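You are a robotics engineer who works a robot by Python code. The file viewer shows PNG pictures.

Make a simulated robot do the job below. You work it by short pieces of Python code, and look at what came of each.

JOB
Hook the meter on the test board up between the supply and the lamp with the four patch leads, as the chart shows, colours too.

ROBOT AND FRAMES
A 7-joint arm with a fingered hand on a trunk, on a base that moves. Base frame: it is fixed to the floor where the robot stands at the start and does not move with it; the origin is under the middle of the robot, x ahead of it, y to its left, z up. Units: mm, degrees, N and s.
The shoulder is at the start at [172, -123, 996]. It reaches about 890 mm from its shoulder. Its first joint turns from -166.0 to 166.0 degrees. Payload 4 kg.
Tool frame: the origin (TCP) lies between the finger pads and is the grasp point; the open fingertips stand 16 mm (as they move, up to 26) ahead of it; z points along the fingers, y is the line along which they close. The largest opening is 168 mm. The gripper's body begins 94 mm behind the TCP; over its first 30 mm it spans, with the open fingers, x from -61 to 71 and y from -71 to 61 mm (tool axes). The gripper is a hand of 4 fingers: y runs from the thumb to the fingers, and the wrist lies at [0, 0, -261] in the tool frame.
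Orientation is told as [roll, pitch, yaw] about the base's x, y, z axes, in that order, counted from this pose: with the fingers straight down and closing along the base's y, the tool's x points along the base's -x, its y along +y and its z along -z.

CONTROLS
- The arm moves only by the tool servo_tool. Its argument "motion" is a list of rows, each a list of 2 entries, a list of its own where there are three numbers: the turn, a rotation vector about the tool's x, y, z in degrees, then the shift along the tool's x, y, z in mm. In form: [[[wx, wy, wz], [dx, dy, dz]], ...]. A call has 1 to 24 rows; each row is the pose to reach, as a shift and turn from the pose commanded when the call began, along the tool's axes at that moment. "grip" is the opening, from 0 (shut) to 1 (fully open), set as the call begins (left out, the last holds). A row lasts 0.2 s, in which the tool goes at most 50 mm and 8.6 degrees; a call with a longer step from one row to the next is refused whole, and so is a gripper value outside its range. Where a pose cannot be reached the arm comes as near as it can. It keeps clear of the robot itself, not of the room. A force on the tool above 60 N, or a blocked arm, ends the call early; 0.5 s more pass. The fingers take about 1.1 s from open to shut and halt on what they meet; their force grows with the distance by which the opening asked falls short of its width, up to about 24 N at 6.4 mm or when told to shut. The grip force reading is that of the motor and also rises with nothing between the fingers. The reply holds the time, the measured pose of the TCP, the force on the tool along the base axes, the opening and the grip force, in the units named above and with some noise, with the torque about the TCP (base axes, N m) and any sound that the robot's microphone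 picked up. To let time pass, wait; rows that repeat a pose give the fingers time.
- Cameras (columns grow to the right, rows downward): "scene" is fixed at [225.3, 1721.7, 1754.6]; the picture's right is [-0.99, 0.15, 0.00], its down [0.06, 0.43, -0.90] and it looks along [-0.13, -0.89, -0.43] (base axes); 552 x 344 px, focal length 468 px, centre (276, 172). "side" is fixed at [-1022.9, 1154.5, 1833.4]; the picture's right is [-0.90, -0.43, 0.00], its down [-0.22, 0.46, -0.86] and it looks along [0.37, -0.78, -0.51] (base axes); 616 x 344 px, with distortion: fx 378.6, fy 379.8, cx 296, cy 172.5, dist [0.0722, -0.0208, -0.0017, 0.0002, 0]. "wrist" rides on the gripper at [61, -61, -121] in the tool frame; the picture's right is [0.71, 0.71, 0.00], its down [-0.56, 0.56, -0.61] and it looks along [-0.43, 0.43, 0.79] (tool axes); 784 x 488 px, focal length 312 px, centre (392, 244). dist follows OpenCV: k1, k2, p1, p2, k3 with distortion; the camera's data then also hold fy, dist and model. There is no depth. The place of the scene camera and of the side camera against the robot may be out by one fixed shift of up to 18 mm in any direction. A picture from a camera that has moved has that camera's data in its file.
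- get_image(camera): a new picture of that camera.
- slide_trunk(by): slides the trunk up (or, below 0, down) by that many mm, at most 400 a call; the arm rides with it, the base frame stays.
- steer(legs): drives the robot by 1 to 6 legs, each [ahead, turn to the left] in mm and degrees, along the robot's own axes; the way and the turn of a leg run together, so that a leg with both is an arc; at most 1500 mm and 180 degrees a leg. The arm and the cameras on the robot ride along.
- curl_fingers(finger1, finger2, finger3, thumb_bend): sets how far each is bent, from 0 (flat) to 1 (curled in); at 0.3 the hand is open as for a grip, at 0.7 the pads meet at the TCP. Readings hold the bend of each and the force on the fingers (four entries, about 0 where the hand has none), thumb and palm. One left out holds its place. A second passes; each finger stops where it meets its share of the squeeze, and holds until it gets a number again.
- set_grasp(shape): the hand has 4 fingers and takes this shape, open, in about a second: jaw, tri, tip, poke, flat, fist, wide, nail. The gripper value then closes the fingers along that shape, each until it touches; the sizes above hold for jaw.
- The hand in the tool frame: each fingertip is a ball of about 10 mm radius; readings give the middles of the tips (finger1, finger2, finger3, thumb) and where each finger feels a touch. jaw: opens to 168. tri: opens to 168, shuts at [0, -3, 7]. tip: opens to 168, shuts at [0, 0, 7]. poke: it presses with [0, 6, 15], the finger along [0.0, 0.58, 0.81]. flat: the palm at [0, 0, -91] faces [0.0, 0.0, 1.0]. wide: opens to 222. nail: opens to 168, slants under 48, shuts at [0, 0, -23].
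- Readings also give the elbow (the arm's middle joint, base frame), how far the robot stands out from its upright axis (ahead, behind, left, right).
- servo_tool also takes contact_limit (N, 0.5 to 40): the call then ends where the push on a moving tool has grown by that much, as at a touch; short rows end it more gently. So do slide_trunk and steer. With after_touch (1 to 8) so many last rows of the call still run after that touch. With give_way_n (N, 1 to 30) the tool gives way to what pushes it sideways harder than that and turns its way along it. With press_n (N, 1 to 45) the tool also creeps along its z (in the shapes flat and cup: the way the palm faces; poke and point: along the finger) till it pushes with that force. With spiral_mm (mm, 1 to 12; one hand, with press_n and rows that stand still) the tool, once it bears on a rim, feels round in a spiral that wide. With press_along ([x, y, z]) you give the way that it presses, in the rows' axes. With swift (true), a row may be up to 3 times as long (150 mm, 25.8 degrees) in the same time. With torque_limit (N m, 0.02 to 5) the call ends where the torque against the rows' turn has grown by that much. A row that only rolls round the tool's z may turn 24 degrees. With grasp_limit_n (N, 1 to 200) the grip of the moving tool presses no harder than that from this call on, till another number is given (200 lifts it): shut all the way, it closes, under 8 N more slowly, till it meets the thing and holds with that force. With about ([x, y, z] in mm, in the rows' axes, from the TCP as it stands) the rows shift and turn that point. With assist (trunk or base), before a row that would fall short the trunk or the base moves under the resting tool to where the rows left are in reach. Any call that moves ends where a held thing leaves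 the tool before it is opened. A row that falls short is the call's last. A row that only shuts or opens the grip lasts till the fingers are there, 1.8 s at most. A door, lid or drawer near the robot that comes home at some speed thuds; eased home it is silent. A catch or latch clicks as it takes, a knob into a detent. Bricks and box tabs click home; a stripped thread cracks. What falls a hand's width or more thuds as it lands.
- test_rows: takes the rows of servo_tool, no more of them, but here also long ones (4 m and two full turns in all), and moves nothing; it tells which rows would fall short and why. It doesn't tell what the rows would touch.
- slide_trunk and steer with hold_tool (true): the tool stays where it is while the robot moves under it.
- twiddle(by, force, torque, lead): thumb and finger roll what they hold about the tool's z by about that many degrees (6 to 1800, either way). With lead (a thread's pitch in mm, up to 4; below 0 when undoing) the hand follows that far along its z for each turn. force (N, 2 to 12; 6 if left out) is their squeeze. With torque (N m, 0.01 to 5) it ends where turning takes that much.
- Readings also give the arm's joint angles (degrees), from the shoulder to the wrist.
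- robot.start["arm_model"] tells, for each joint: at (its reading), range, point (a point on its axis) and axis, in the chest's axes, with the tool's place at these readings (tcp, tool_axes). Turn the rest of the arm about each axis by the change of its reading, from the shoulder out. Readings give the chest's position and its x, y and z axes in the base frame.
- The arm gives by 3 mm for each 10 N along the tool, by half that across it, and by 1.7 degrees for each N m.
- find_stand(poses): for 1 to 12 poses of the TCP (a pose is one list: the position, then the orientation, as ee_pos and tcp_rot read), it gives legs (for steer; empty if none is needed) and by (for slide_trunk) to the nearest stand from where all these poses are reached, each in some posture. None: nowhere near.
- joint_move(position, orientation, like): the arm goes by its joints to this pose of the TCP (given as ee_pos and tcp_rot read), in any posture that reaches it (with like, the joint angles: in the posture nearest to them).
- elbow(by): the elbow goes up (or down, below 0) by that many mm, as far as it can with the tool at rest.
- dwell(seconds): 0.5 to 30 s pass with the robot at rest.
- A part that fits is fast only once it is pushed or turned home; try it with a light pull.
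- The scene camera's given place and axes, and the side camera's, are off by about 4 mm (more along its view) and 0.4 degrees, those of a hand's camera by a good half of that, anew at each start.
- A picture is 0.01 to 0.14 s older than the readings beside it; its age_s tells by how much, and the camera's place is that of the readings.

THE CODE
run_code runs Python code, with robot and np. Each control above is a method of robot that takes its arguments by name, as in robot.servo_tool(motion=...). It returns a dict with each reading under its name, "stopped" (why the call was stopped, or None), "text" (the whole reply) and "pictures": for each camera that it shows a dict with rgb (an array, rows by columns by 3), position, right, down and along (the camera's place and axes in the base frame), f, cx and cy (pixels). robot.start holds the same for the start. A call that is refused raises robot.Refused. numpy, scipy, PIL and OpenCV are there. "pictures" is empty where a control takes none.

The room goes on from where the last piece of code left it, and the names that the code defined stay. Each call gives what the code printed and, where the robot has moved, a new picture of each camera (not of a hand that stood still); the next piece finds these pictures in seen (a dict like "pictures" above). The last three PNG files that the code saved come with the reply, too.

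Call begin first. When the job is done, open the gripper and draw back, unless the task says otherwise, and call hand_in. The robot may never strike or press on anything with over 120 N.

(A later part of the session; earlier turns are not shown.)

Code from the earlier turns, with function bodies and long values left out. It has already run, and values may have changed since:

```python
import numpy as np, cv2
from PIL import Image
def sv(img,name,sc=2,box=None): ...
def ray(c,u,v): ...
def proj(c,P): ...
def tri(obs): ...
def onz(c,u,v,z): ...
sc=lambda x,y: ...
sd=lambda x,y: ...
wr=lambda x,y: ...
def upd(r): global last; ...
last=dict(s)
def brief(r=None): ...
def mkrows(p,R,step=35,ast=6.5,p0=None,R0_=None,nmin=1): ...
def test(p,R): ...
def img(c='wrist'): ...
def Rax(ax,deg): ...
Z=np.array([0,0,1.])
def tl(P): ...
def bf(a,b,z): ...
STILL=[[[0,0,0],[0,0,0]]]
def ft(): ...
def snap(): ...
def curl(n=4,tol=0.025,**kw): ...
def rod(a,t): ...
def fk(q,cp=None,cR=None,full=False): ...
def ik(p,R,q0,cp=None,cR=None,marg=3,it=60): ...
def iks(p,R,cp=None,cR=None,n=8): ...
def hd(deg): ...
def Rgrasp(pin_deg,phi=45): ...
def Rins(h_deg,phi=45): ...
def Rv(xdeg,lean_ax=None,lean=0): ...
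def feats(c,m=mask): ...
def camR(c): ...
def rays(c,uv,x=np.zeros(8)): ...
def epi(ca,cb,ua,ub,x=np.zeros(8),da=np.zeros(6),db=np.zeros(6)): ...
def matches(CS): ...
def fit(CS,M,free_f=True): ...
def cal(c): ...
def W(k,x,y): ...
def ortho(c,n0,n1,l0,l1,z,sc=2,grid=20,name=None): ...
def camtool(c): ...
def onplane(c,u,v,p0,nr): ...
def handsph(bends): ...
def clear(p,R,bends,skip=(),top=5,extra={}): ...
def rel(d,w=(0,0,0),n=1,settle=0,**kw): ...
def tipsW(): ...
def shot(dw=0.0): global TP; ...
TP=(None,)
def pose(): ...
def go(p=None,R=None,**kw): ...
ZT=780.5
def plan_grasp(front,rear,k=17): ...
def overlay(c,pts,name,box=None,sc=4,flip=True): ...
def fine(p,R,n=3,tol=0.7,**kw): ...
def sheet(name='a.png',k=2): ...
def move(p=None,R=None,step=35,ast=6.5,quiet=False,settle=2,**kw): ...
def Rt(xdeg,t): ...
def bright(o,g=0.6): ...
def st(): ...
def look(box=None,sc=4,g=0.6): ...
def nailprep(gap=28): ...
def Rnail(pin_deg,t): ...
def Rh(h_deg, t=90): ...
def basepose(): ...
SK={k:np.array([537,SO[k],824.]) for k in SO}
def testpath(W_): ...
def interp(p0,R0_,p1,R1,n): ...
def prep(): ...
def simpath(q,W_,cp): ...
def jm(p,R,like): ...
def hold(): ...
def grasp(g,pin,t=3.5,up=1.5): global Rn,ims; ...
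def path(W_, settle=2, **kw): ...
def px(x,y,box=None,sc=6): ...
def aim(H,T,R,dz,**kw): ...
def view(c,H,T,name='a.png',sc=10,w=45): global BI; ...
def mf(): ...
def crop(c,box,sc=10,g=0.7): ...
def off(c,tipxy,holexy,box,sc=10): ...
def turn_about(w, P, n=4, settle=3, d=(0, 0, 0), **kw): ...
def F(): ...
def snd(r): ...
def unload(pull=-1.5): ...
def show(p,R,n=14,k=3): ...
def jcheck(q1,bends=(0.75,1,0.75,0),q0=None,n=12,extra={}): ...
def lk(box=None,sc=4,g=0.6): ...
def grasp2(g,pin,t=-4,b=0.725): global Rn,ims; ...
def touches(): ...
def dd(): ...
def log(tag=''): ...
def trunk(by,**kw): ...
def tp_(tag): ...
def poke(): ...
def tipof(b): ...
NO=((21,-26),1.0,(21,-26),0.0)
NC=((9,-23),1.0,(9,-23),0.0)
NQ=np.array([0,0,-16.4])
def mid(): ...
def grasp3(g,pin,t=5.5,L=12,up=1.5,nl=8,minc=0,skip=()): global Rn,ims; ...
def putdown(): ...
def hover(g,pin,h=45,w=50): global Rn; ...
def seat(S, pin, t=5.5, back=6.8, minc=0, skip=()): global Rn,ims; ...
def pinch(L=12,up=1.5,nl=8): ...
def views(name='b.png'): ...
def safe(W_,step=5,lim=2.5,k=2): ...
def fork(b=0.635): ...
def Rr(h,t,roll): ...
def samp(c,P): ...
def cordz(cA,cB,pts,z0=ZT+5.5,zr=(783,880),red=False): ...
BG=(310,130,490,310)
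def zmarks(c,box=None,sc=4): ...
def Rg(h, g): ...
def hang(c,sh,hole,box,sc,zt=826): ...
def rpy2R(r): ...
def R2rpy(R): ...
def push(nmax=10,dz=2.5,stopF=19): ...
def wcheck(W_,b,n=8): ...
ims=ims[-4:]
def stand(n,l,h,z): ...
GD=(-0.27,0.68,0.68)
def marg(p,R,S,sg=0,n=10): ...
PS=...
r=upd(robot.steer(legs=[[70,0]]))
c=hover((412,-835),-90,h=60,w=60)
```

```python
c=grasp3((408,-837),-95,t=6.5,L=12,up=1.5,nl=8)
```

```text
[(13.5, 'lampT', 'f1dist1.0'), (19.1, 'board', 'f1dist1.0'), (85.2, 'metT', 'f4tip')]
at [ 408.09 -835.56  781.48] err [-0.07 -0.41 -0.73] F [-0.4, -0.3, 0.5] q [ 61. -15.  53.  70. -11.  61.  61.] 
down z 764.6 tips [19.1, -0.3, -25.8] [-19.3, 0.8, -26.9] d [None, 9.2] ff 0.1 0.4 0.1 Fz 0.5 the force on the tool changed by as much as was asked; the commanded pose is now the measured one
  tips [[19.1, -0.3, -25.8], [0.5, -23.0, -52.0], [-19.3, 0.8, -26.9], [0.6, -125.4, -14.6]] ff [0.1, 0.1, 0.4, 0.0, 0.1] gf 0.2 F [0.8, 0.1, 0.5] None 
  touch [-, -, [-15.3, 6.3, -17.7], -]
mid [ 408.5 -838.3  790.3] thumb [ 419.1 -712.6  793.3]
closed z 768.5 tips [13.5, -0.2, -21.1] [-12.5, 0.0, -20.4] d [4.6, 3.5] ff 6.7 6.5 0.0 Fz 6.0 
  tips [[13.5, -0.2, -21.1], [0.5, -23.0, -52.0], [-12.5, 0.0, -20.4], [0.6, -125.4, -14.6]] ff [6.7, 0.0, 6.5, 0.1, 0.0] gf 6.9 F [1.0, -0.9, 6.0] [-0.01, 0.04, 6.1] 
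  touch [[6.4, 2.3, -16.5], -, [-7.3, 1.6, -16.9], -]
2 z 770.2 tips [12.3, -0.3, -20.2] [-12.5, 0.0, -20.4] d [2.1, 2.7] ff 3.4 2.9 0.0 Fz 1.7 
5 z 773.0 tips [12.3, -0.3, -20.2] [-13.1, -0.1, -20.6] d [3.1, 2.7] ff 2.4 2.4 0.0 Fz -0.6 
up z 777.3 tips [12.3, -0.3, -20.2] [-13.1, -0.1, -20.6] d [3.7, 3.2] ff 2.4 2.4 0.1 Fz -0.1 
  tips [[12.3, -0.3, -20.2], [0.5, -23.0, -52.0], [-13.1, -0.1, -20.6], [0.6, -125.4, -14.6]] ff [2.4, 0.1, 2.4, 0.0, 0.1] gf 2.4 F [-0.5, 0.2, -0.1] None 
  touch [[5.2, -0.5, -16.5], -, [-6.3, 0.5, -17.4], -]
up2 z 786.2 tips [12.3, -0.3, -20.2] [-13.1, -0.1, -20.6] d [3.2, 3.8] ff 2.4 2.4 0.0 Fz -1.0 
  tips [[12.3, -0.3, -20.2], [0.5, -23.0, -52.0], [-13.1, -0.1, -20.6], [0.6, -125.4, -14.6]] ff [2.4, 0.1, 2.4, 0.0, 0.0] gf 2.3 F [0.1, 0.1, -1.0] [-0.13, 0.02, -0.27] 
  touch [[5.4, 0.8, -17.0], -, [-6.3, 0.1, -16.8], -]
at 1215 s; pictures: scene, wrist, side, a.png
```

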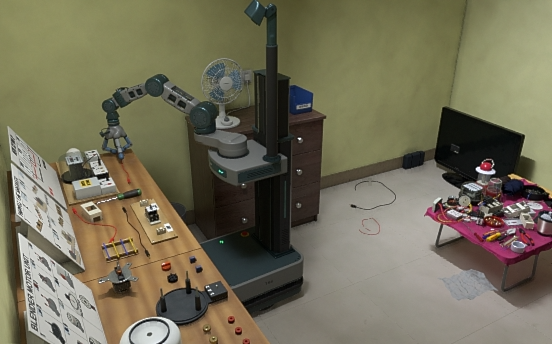

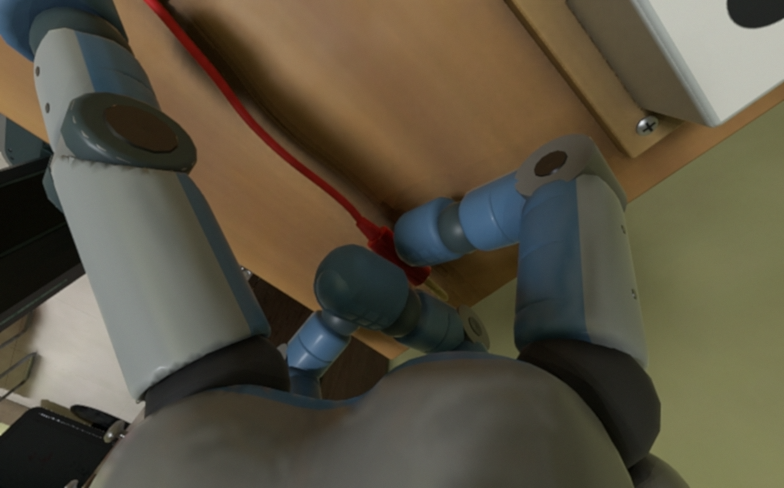

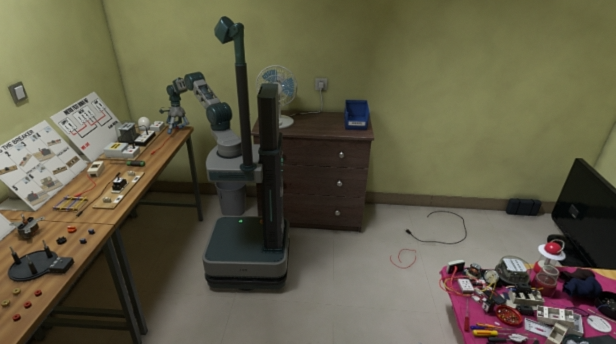

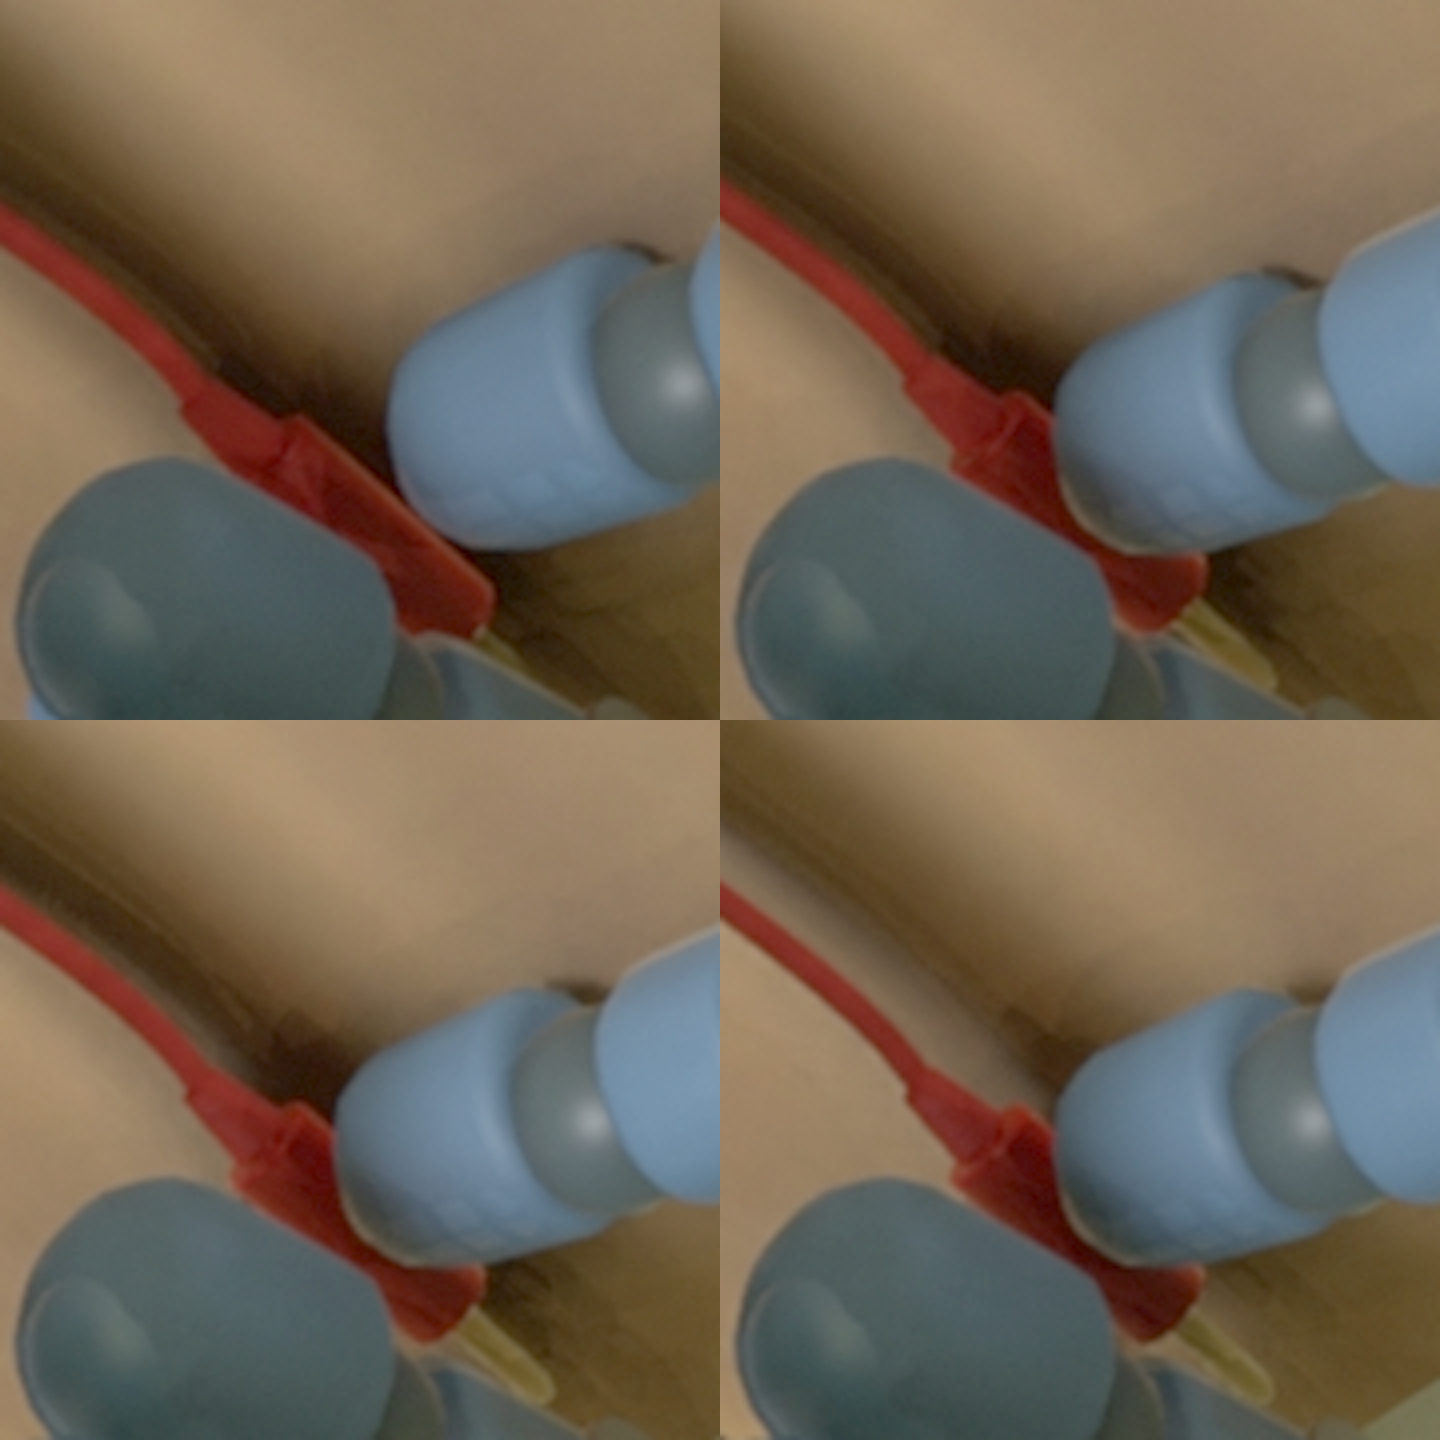

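```python
c=shot();print(BG)
ct=camtool(c)
def tpt(c,xy,box,sc,x0=-0.4): return onplane(camtool(c),*px(*xy,box,sc),[x0,0,0],[1,0,0])
boxp=(345,205,465,315)
Image.fromarray(crop(c,boxp,10,0.55)).save('a.png')
S,nm=handsph(NC);print([(n,s.round().tolist()) for n,s in zip(nm,S) if n.startswith('f2')])
```

```text
(310, 130, 490, 310)
[('f2tip', [0.0, -22.0, -52.0, 10.0]), ('f2dist0.2', [0.0, -11.0, -50.0, 11.0]), ('f2dist0.4', [0.0, 1.0, -48.0, 12.0]), ('f2dist0.6', [0.0, 13.0, -46.0, 12.0]), ('f2dist0.8', [0.0, 24.0, -43.0, 13.0]), ('f2dist1.0', [0.0, 36.0, -41.0, 14.0]), ('f2prox', [0.0, 37.0, -55.0, 16.0]), ('f2prox', [0.0, 38.0, -69.0, 17.0]), ('f2prox', [0.0, 38.0, -82.0, 17.0]), ('f2prox', [0.0, 39.0, -96.0, 18.0]), ('f2prox', [0.0, 40.0, -110.0, 19.0])]
at 1215 s; pictures: a.png
```

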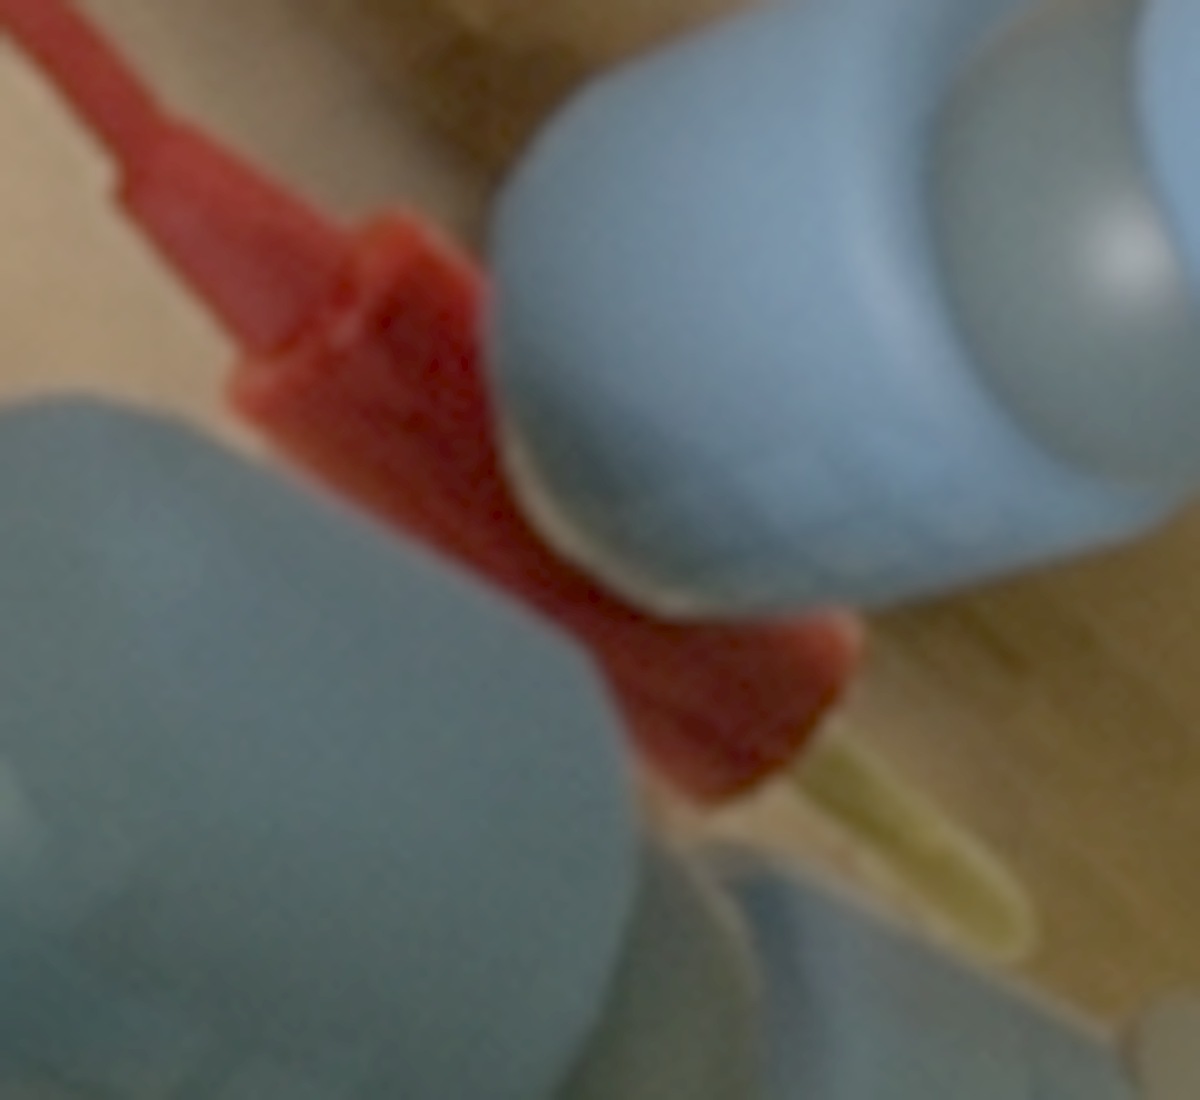

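```python
for x0 in(-0.4,1,-2):
    P=[tpt(c,xy,boxp,10,x0) for xy in[(145,155),(315,305),(780,715),(1020,945)]]
    print(x0,np.round(P,1).tolist(),np.linalg.norm(np.diff(P,axis=0),axis=1).round(1))
```

```text
-0.4 [[-0.4, -22.2, -13.5], [-0.4, -12.3, -14.7], [-0.4, 17.5, -18.3], [-0.4, 34.4, -21.7]] [10.  30.  17.2]
1 [[1.0, -23.1, -16.0], [1.0, -13.5, -17.2], [1.0, 15.7, -20.7], [1.0, 32.2, -24.1]] [ 9.7 29.3 16.8]
-2 [[-2.0, -21.1, -10.6], [-2.0, -10.9, -11.9], [-2.0, 19.7, -15.6], [-2.0, 37.0, -19.1]] [10.2 30.8 17.7]
at 1215 s; pictures: none, as the robot has not moved
```

```python
PQ=np.array([0,0,-16.])
Rl=Rnail(-48,7.5);tgt=bf(536,-825,823.4+6)-Rl@PQ
print(clear(tgt,Rl,NO,skip=('lampT',),top=3))
pa,Ra=pose()
W_=[(pa+80*Z,Ra),(bf(470,-825,865),Rnail(-70,7.5)),(tgt+40*Z,Rl),(tgt+14*Z,Rl)]
wcheck(W_,NC)
ok=safe(W_,step=8,k=1);c=shot();sv(c['rgb'],'a.png',2)
```

```text
[(-9.7, 'lamp', 'f1prox'), (40.8, 'board', 'f1tip'), (49.3, 'table', 'f1tip')]
(26.0, 'lampT', 'f1dist1.0')
(53.5, 'lamp', 'f1dist1.0')
(9.5, 'lamp', 'f1dist0.8')
(-7.7, 'lamp', 'f1dist1.0')
would fall short: row 2, 3, 4 (row 2: the arm can't take that pose from this posture; short by 25.0 mm and 9.0 degrees; no clear posture reaches the last pose from here; it does with the base 100.0 mm ahead and 0.0 to the left; it does with the tool turned by [5.0, -14.0, -1.0] degrees about the base axes; with assist the robot looks for a place from which the rows are in reach)
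at [ 409.5  -836.13  864.47] err [-0.89 -1.72  0.2 ] 0.1 q [ 59. -12.  45.  64. -19.  73.  68.] hold 2.2 chest 1027.2
   F [ 0.1 -0.1  0.6] hold 2.2 [2.5, 2.9]
STOP None ow 6: the arm can't take that pose from this posture; short by 10.0 mm and 3.0 degrees)
joints allow a turn about the tool's z of: [110.0, -240.0]
trunk travel left (down, up): [-513.0, 77.0]
robot x, y, heading: [40.8, -412.4, 23.4]
stands out: [621.0, 261.0, 267.0, 531.0]
chest position: [39.8, -411.3, 1026.5]
chest axes: [[0.9176, 0.3974, -0.0002], [-0.3974, 0.9176, 0.0001], [0.0002, 0.0, 1.0]]
at [ 445.5  -828.25  865.  ] err [-24.5   -3.25   0.  ] 9.3 q [ 44.   7.  57.  44. -37.  84.  68.] hold 2.3 chest 1026.5
   F [-0.3 -0.1  0. ] hold 2.3 [3.4, 4.1]
STOP None row 1: the arm can't take that pose from this posture; short by 5.0 mm and 2.0 degrees)
joints allow a turn about the tool's z of: [110.0, -240.0]
trunk travel left (down, up): [-513.0, 77.0]
robot x, y, heading: [40.9, -412.4, 23.4]
stands out: [622.0, 261.0, 267.0, 532.0]
chest position: [39.8, -411.4, 1026.5]
chest axes: [[0.9176, 0.3975, 0.0], [-0.3975, 0.9176, 0.0001], [0.0001, -0.0001, 1.0]]
at [ 446.88 -827.91  864.43] err [-87.72  -4.46  10.89] 30.3 q [ 44.   6.  57.  44. -35.  84.  65.] hold 2.2 chest 1026.5
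   F [-0.1 -0.2 -1.1] hold 2.2 [2.7, 3.7]
STOP None : the arm can't take that pose from this posture; short by 10.0 mm and 3.0 degrees)
joints allow a turn about the tool's z of: [120.0, -240.0]
trunk travel left (down, up): [-513.0, 77.0]
robot x, y, heading: [40.9, -412.4, 23.4]
stands out: [628.0, 261.0, 267.0, 526.0]
chest position: [40.5, -411.5, 1029.7]
chest axes: [[0.9176, 0.3975, -0.0002], [-0.3975, 0.9176, -0.0001], [0.0002, 0.0001, 1.0]]
at [ 452.63 -826.59  859.57] err [-81.98  -3.14  32.04] 27.8 q [ 48.   0.  60.  40. -36.  85.  66.] hold 2.2 chest 1029.7
   F [ 0.7 -0.2 -0.5] hold 2.2 [2.9, 3.8]
at 1222 s; pictures: scene, wrist, side, a.png
```

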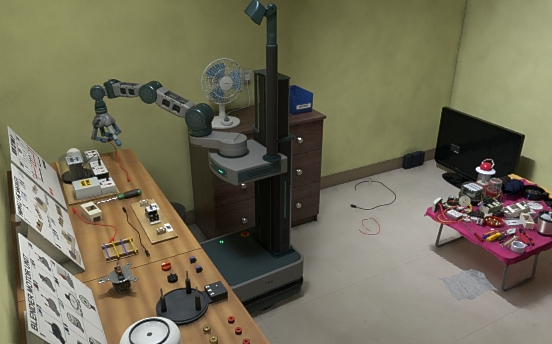

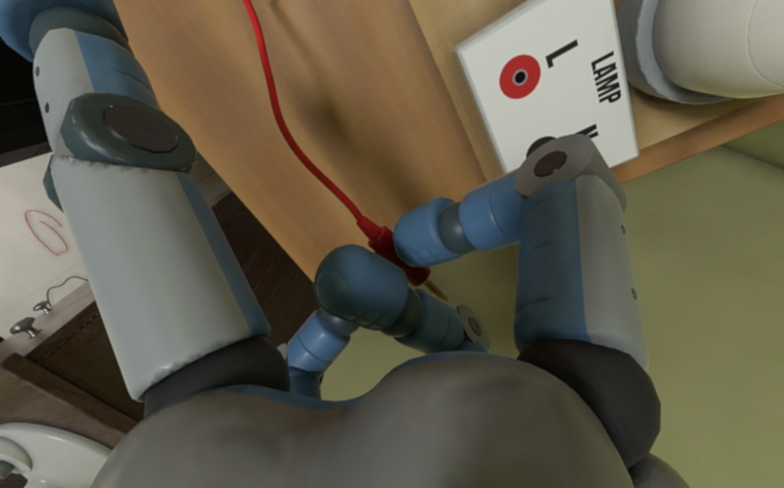

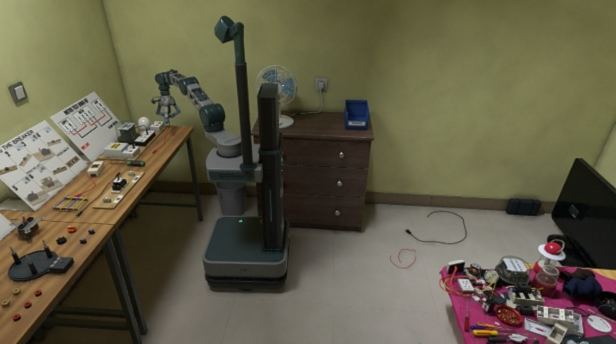

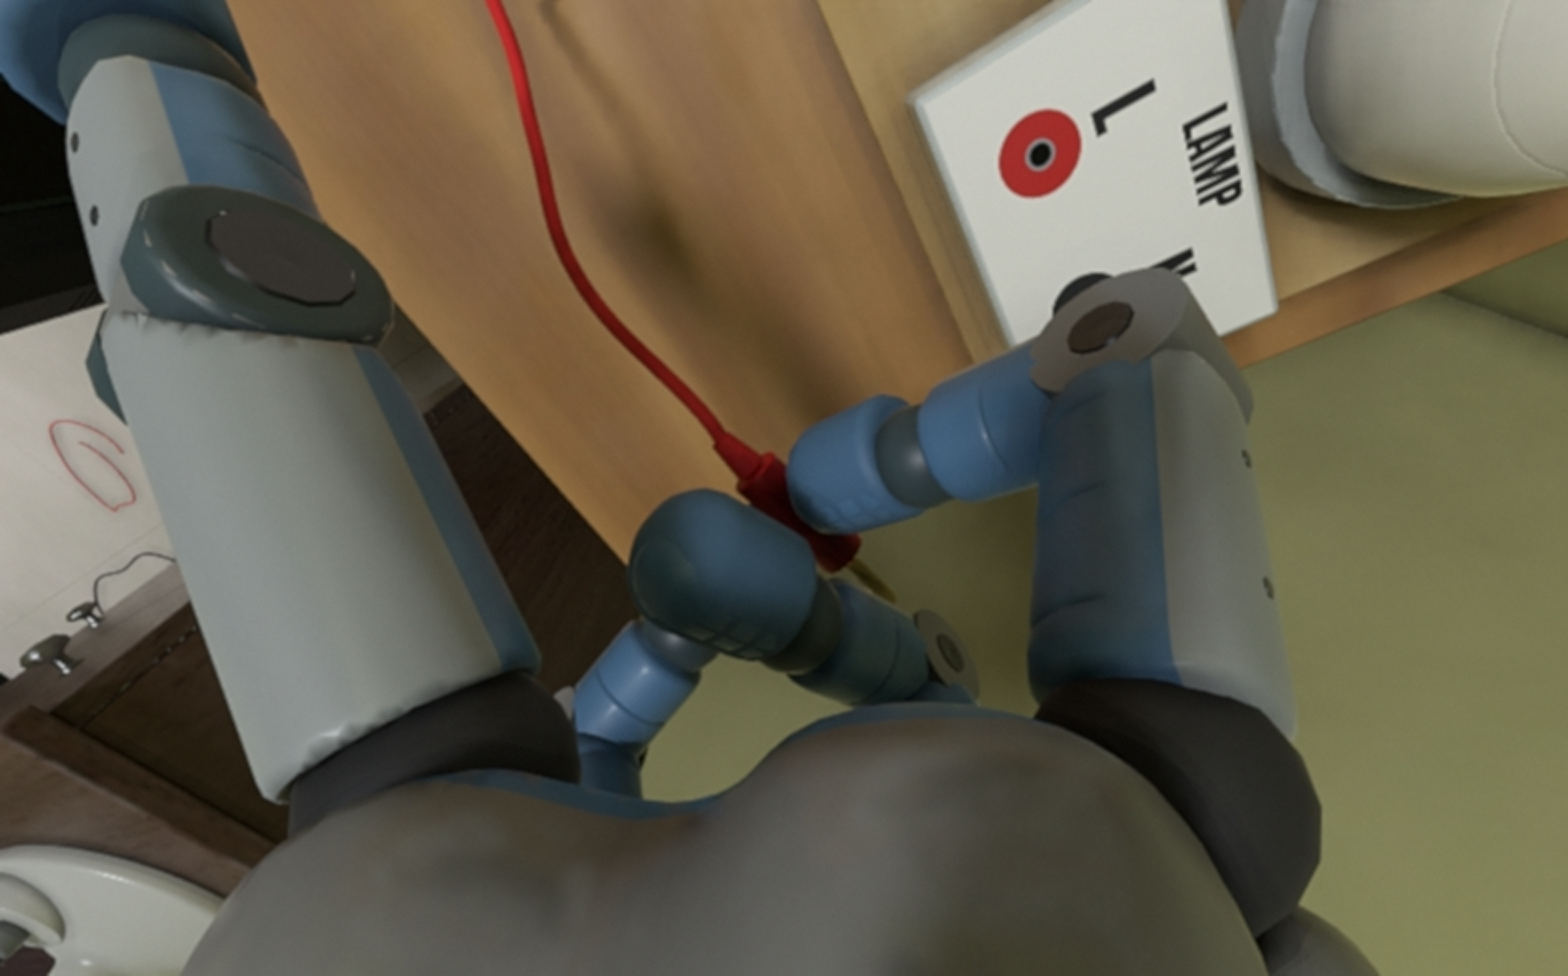

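```python
def tri(*rs):
    A=np.zeros((3,3));b=np.zeros(3)
    for o,d in rs:
        M=np.eye(3)-np.outer(d,d);A+=M;b+=M@o
    P=np.linalg.solve(A,b);return P,[round(float(np.linalg.norm(np.cross(P-o,d))),1) for o,d in rs]
sc_,sd_=img('scene'),img('side')
P,e=tri(ray(sd_,143.5,121.7),ray(sc_,73.2,154.5));print(tl(P),e,np.linalg.norm(P-sd_['position'])*6/379)
o=ortho(c,490,700,-900,-740,795,5,20,'a.png')
def gate(W_,b,minc=3,skip=(),n=8,extra={}):
    if TP[0]!=last['clock']:shot()
    pp,RR=pose();ok=True
    for p1,R1 in W_:
        m=min(clear(p,R,b,top=1,skip=skip,extra=extra)[0] for p,R in interp(pp,RR,p1,R1,n));pp,RR=p1,R1
        print(m,end=' ');ok&=m[0]>=minc
    t=testpath(W_);print(t[:330]);assert ok and t.startswith('every row'),'gate'
for g,pin in[((530,-822),-30),((530,-818),-20),((530,-822),-40)]:
    Rl=Rnail(pin,7.5);tgt=bf(*g,823.4+6)-Rl@PQ
    print(g,pin,clear(tgt,Rl,NO,skip=('lampT',),top=2),[marg(tgt+30*Z,Rl,stand(nn,-398,2,1030)) for nn in(-60,-20)])
```

```text
[ 648.98 -849.68  815.79] [3.6, 3.6] 43.972085479292836
(530, -822) -30 [(5.2, 'lamp', 'f2prox'), (40.8, 'board', 'f1tip')] [(21, [44, -2, 70, 24, -20, 94, 10]), (36, [32, 12, 54, 54, 9, 79, -21])]
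(530, -818) -20 [(2.0, 'lamp', 'f2prox'), (38.0, 'metT', 'f1dist1.0')] [(19, [45, -3, 72, 21, -29, 95, 9]), (38, [41, 0, 51, 59, 11, 77, -29])]
(530, -822) -40 [(4.2, 'lamp', 'f1prox'), (40.8, 'board', 'f1tip')] [(25, [39, 3, 66, 31, -3, 90, 3]), (36, [44, -1, 53, 56, 1, 79, -1])]
at 1222 s; pictures: a.png
```

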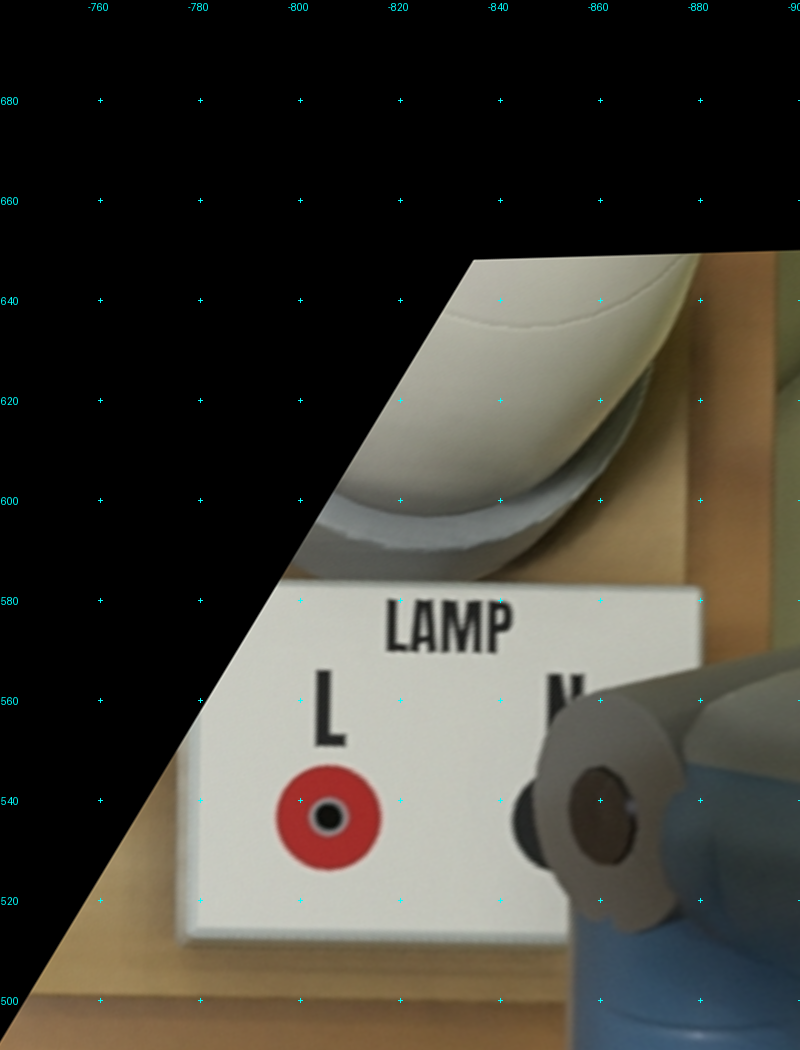

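```python
r=upd(robot.steer(legs=[[90,0]],hold_tool=True));print(basepose(),r['stopped'],hold(),np.round(last['joint angles']))
Rl=Rnail(-33,7.5);tgt=bf(529,-819,823.4+6)-Rl@PQ
W_=[(bf(480,-822,865),Rnail(-60,7.5)),(tgt+40*Z,Rl),(tgt+14*Z,Rl)]
gate(W_,NC)
ok=safe(W_,step=8,k=1);c=shot();sv(c['rgb'],'a.png',2)
```

```text
[ -20.68 -392.35    2.5 ] None 2.1 [ 86. -40.  64.  33. -66.  87.  98.]
(48.2, 'lamp', 'f1dist1.0') (17.9, 'lamp', 'f2dist1.0') (10.4, 'lamp', 'f2prox') every row is in reach
STOP stopped in row 7: the held thing left the tool; the commanded pose is now the measured one rn about the tool's z of: [140.0, -260.0]
trunk travel left (down, up): [-513.0, 77.0]
robot x, y, heading: [121.2, -373.7, 23.5]
stands out: [561.0, 257.0, 267.0, 546.0]
chest position: [123.2, -376.8, 1029.5]
chest axes: [[0.9171, 0.3987, 0.0], [-0.3987, 0.9171, 0.0001], [0.0001, -0.0001, 1.0]]
heard: thud
stopped in row 7: the held thing left the tool; the commanded pose is now the measured one
at [ 481.02 -823.28  865.86] err [ 1.02 -1.28  0.86] 0.2 q [ 72. -24.  61.  37. -63.  88.  78.] hold 0.0 chest 1029.5
   F [ 0.1 -0.2 -0.2] hold 0.0 [None, None]
HALT
at 1227 s; pictures: scene, wrist, side, a.png
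```

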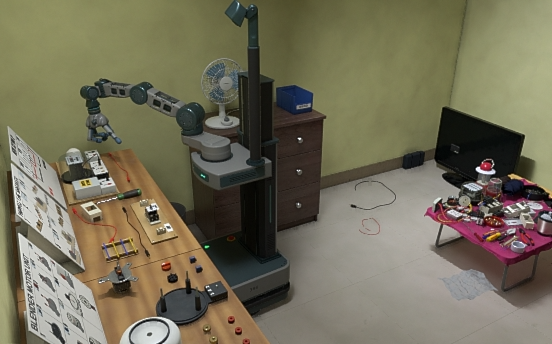

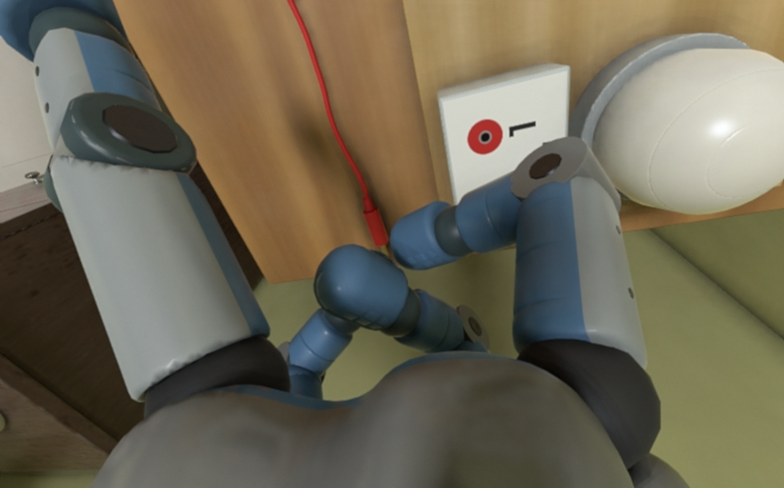

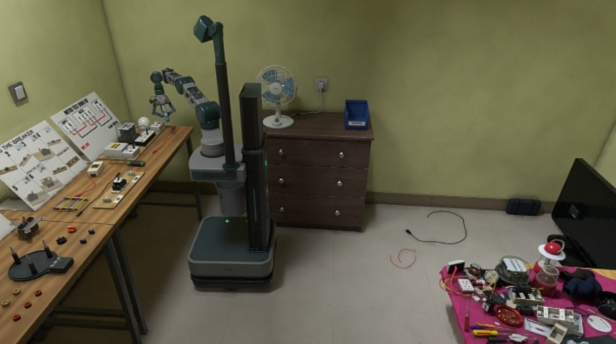

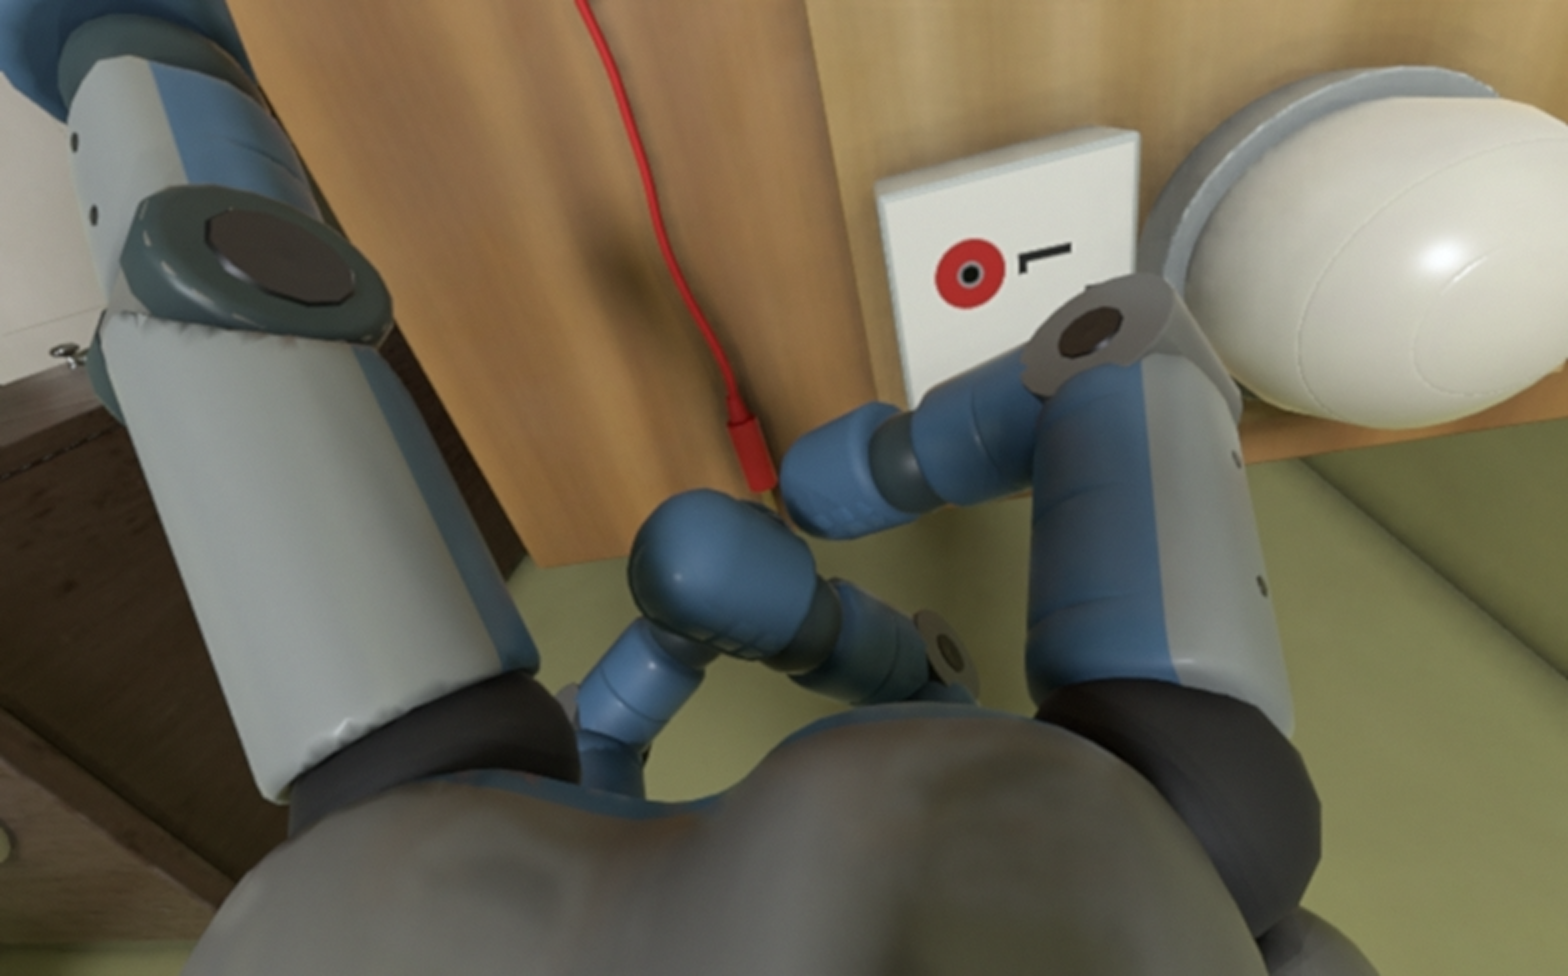

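```python
o=ortho(c,380,560,-900,-680,ZT+5.5,5,20,None);Image.fromarray(bright(o,0.8)).save('a.png');views()
```

```text
at 1227 s; pictures: a.png, b.png
```

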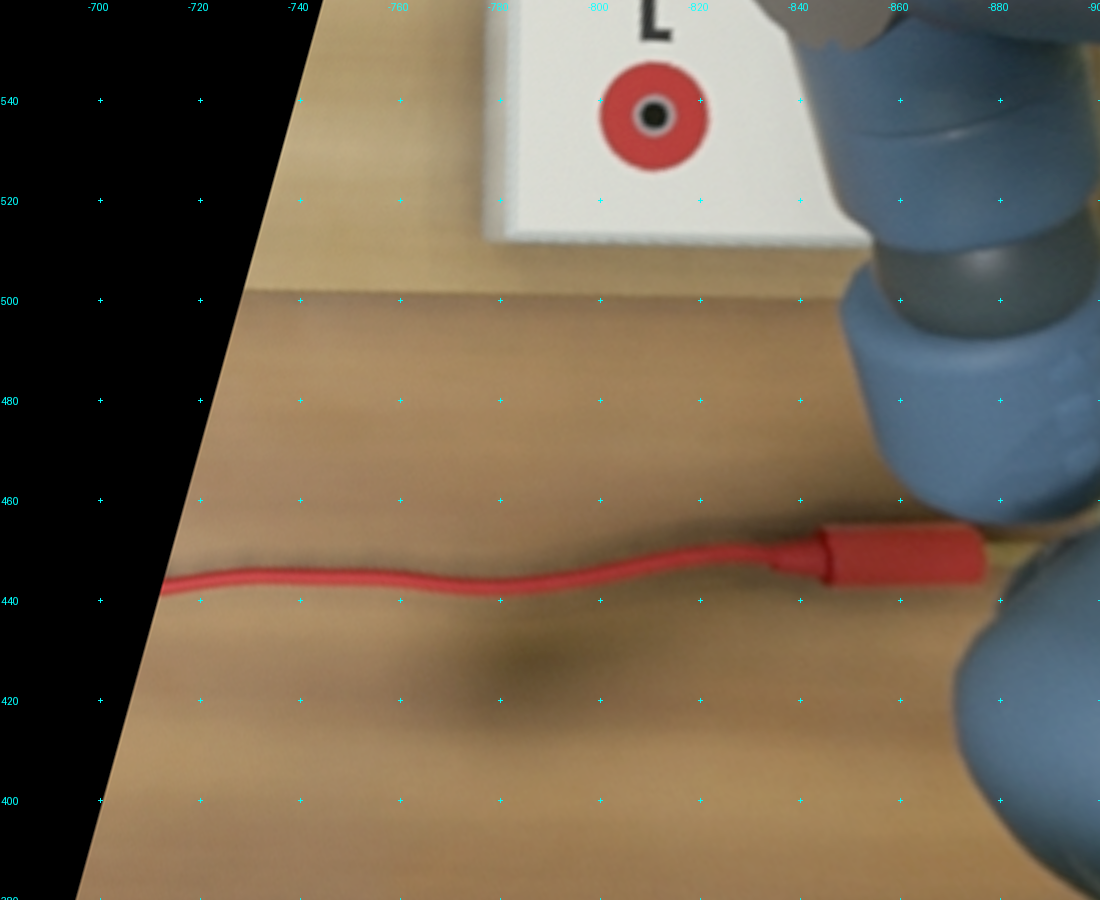

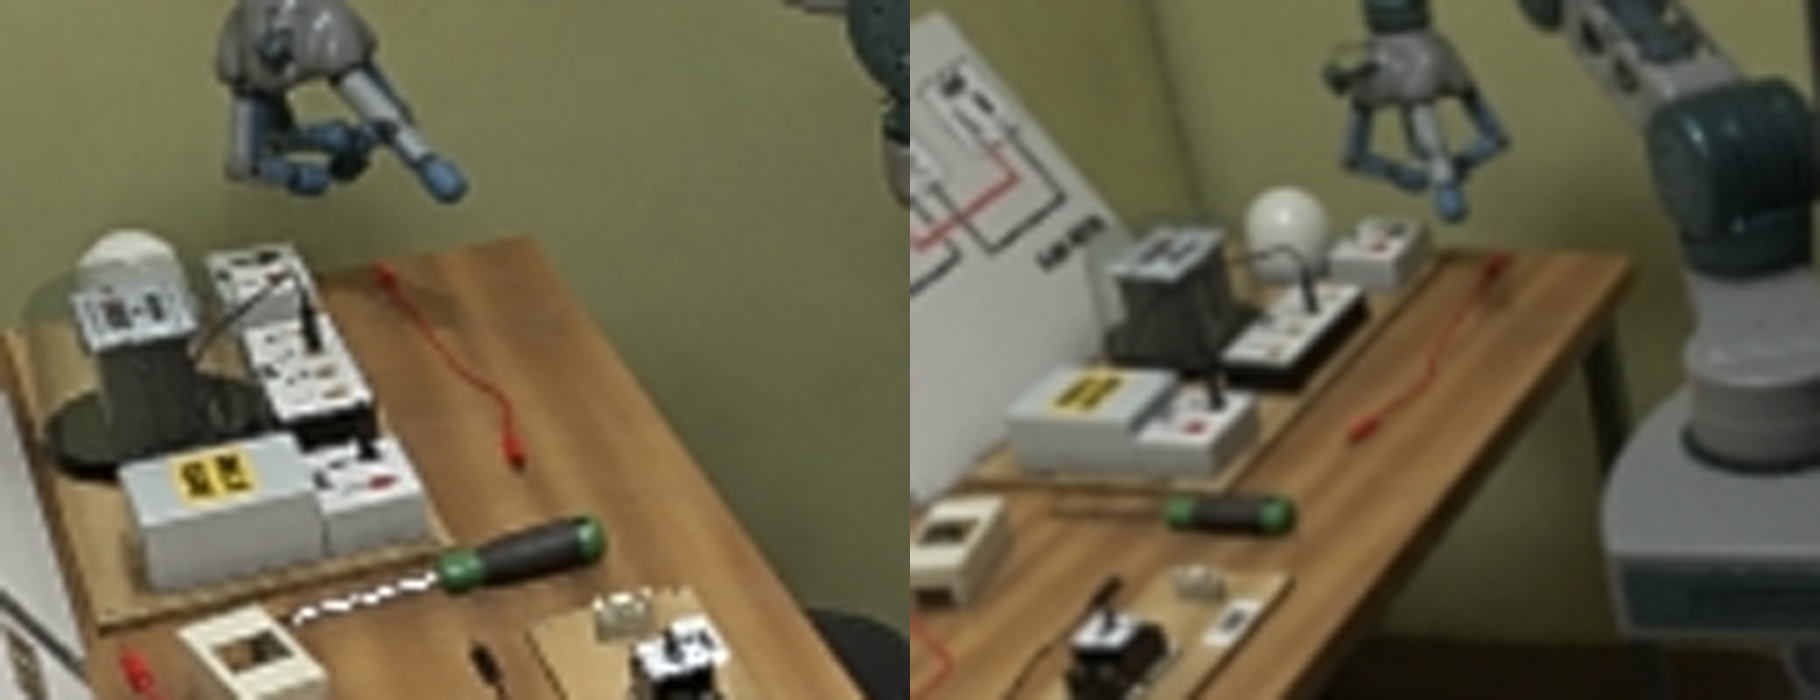

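```python
shot()
W_=[(bf(440,-835,880),Rnail(-105,6.5))];gate(W_,NC);path(W_,step=12)
upd(robot.servo_tool(motion=STILL,grasp_limit_n=200));prep();shot()
c=hover((447,-845),-105,h=62,w=50)
for pin in(-100,-104,-108):
    R=Rnail(pin,6.5);print(pin,clear(bf(449,-859,ZT)-R@NQ,R,NO,skip=('table',),top=2))
```

```text
(51.3, 'lamp', 'f1dist1.0') every row is in reach
at [ 438.36 -833.65  879.86] err [-1.64  1.35 -0.14] 0.1 q [ 96. -49.  58.  39. -54.  83. 115.] hold 0.0 chest 1029.5
fingers gap 113.5 bend [0.73, 1.0, 0.73, 0.0] tips [[20.7, 0.0, -25.9], [-0.7, -22.6, -51.4], [-20.5, -0.3, -25.7], [-0.6, -126.4, -15.1]] gf 0.1 [0.0, 0.1, 0.0, 0.0, 0.0, 0.0]
at [ 454.64 -833.54  827.13] err [ 2.73  0.85 -0.01] 0.3 F [0.4, 0.1, -0.4] q [ 98. -54.  70.  26. -55.  84. 118.] 
-100 [(-3.8, 'lampT', 'f1dist0.8'), (3.9, 'board', 'f1dist0.6')]
-104 [(0.6, 'lampT', 'f1dist0.8'), (4.1, 'board', 'f1dist0.6')]
-108 [(4.6, 'board', 'f1dist0.6'), (4.9, 'lampT', 'f1dist0.8')]
at 1243 s; pictures: scene, wrist, side, a.png
```

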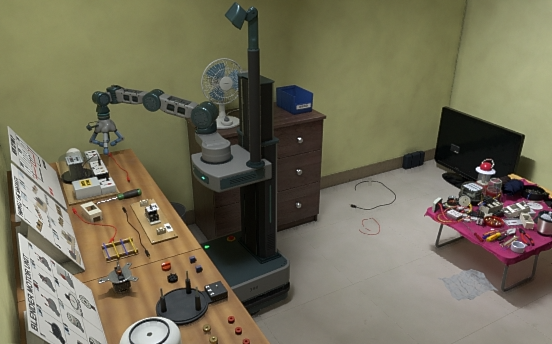

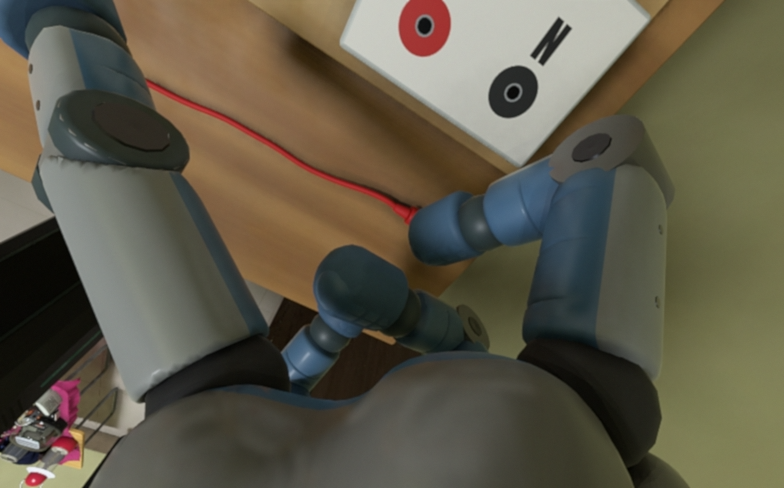

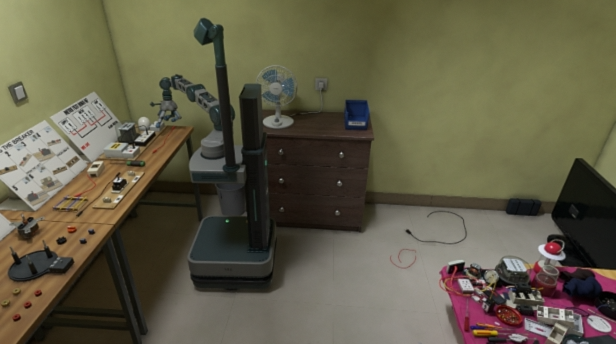

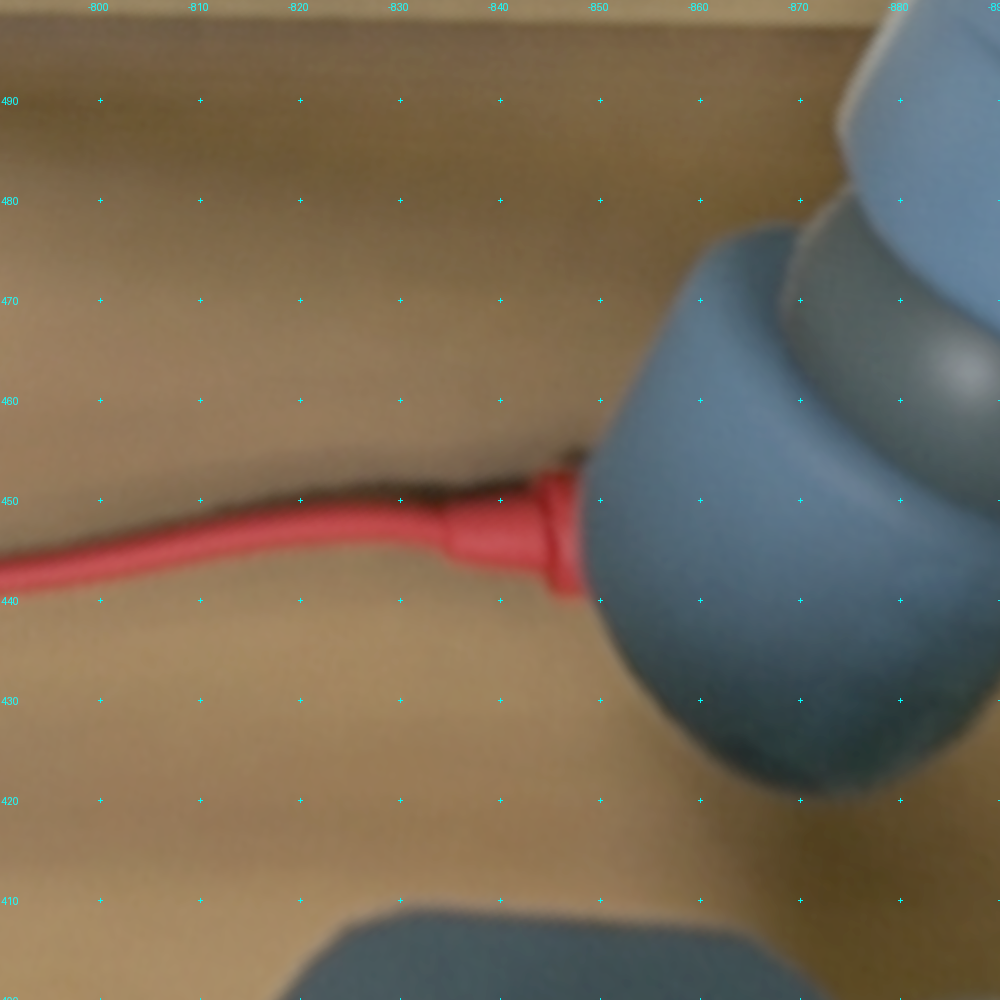

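```python
shot();rel(25*Z,n=2,settle=1);print(last['elbow'])
r=upd(robot.elbow(by=200));print(last['elbow'],np.round(last['joint angles']),r['stopped'])
shot();c=hover((445,-838),-105,h=62,w=50)
cc=cal(c);print(tl(onz(cc,*proj(cc,bf(*SK['LN'])),823.4)))
sv(overlay(c,[bf(*SK['LL']),bf(*SK['LN'])],None,(330,0,660,260),4),'b.png',1)
```

```text
[462.4, -602.4, 1102.0]
[471.1, -540.0, 1202.8] [ 65. -16.  37.  79. -12.  66.  70.] None
at [ 451.9  -828.44  828.59] err [ 1.99 -1.06  1.46] 0.2 F [-0.2, 0.2, 0.3] q [ 65. -18.  38.  84. -10.  61.  68.] 
[ 532.23 -840.9   823.4 ]
at 1247 s; pictures: scene, wrist, side, a.png, b.png
```

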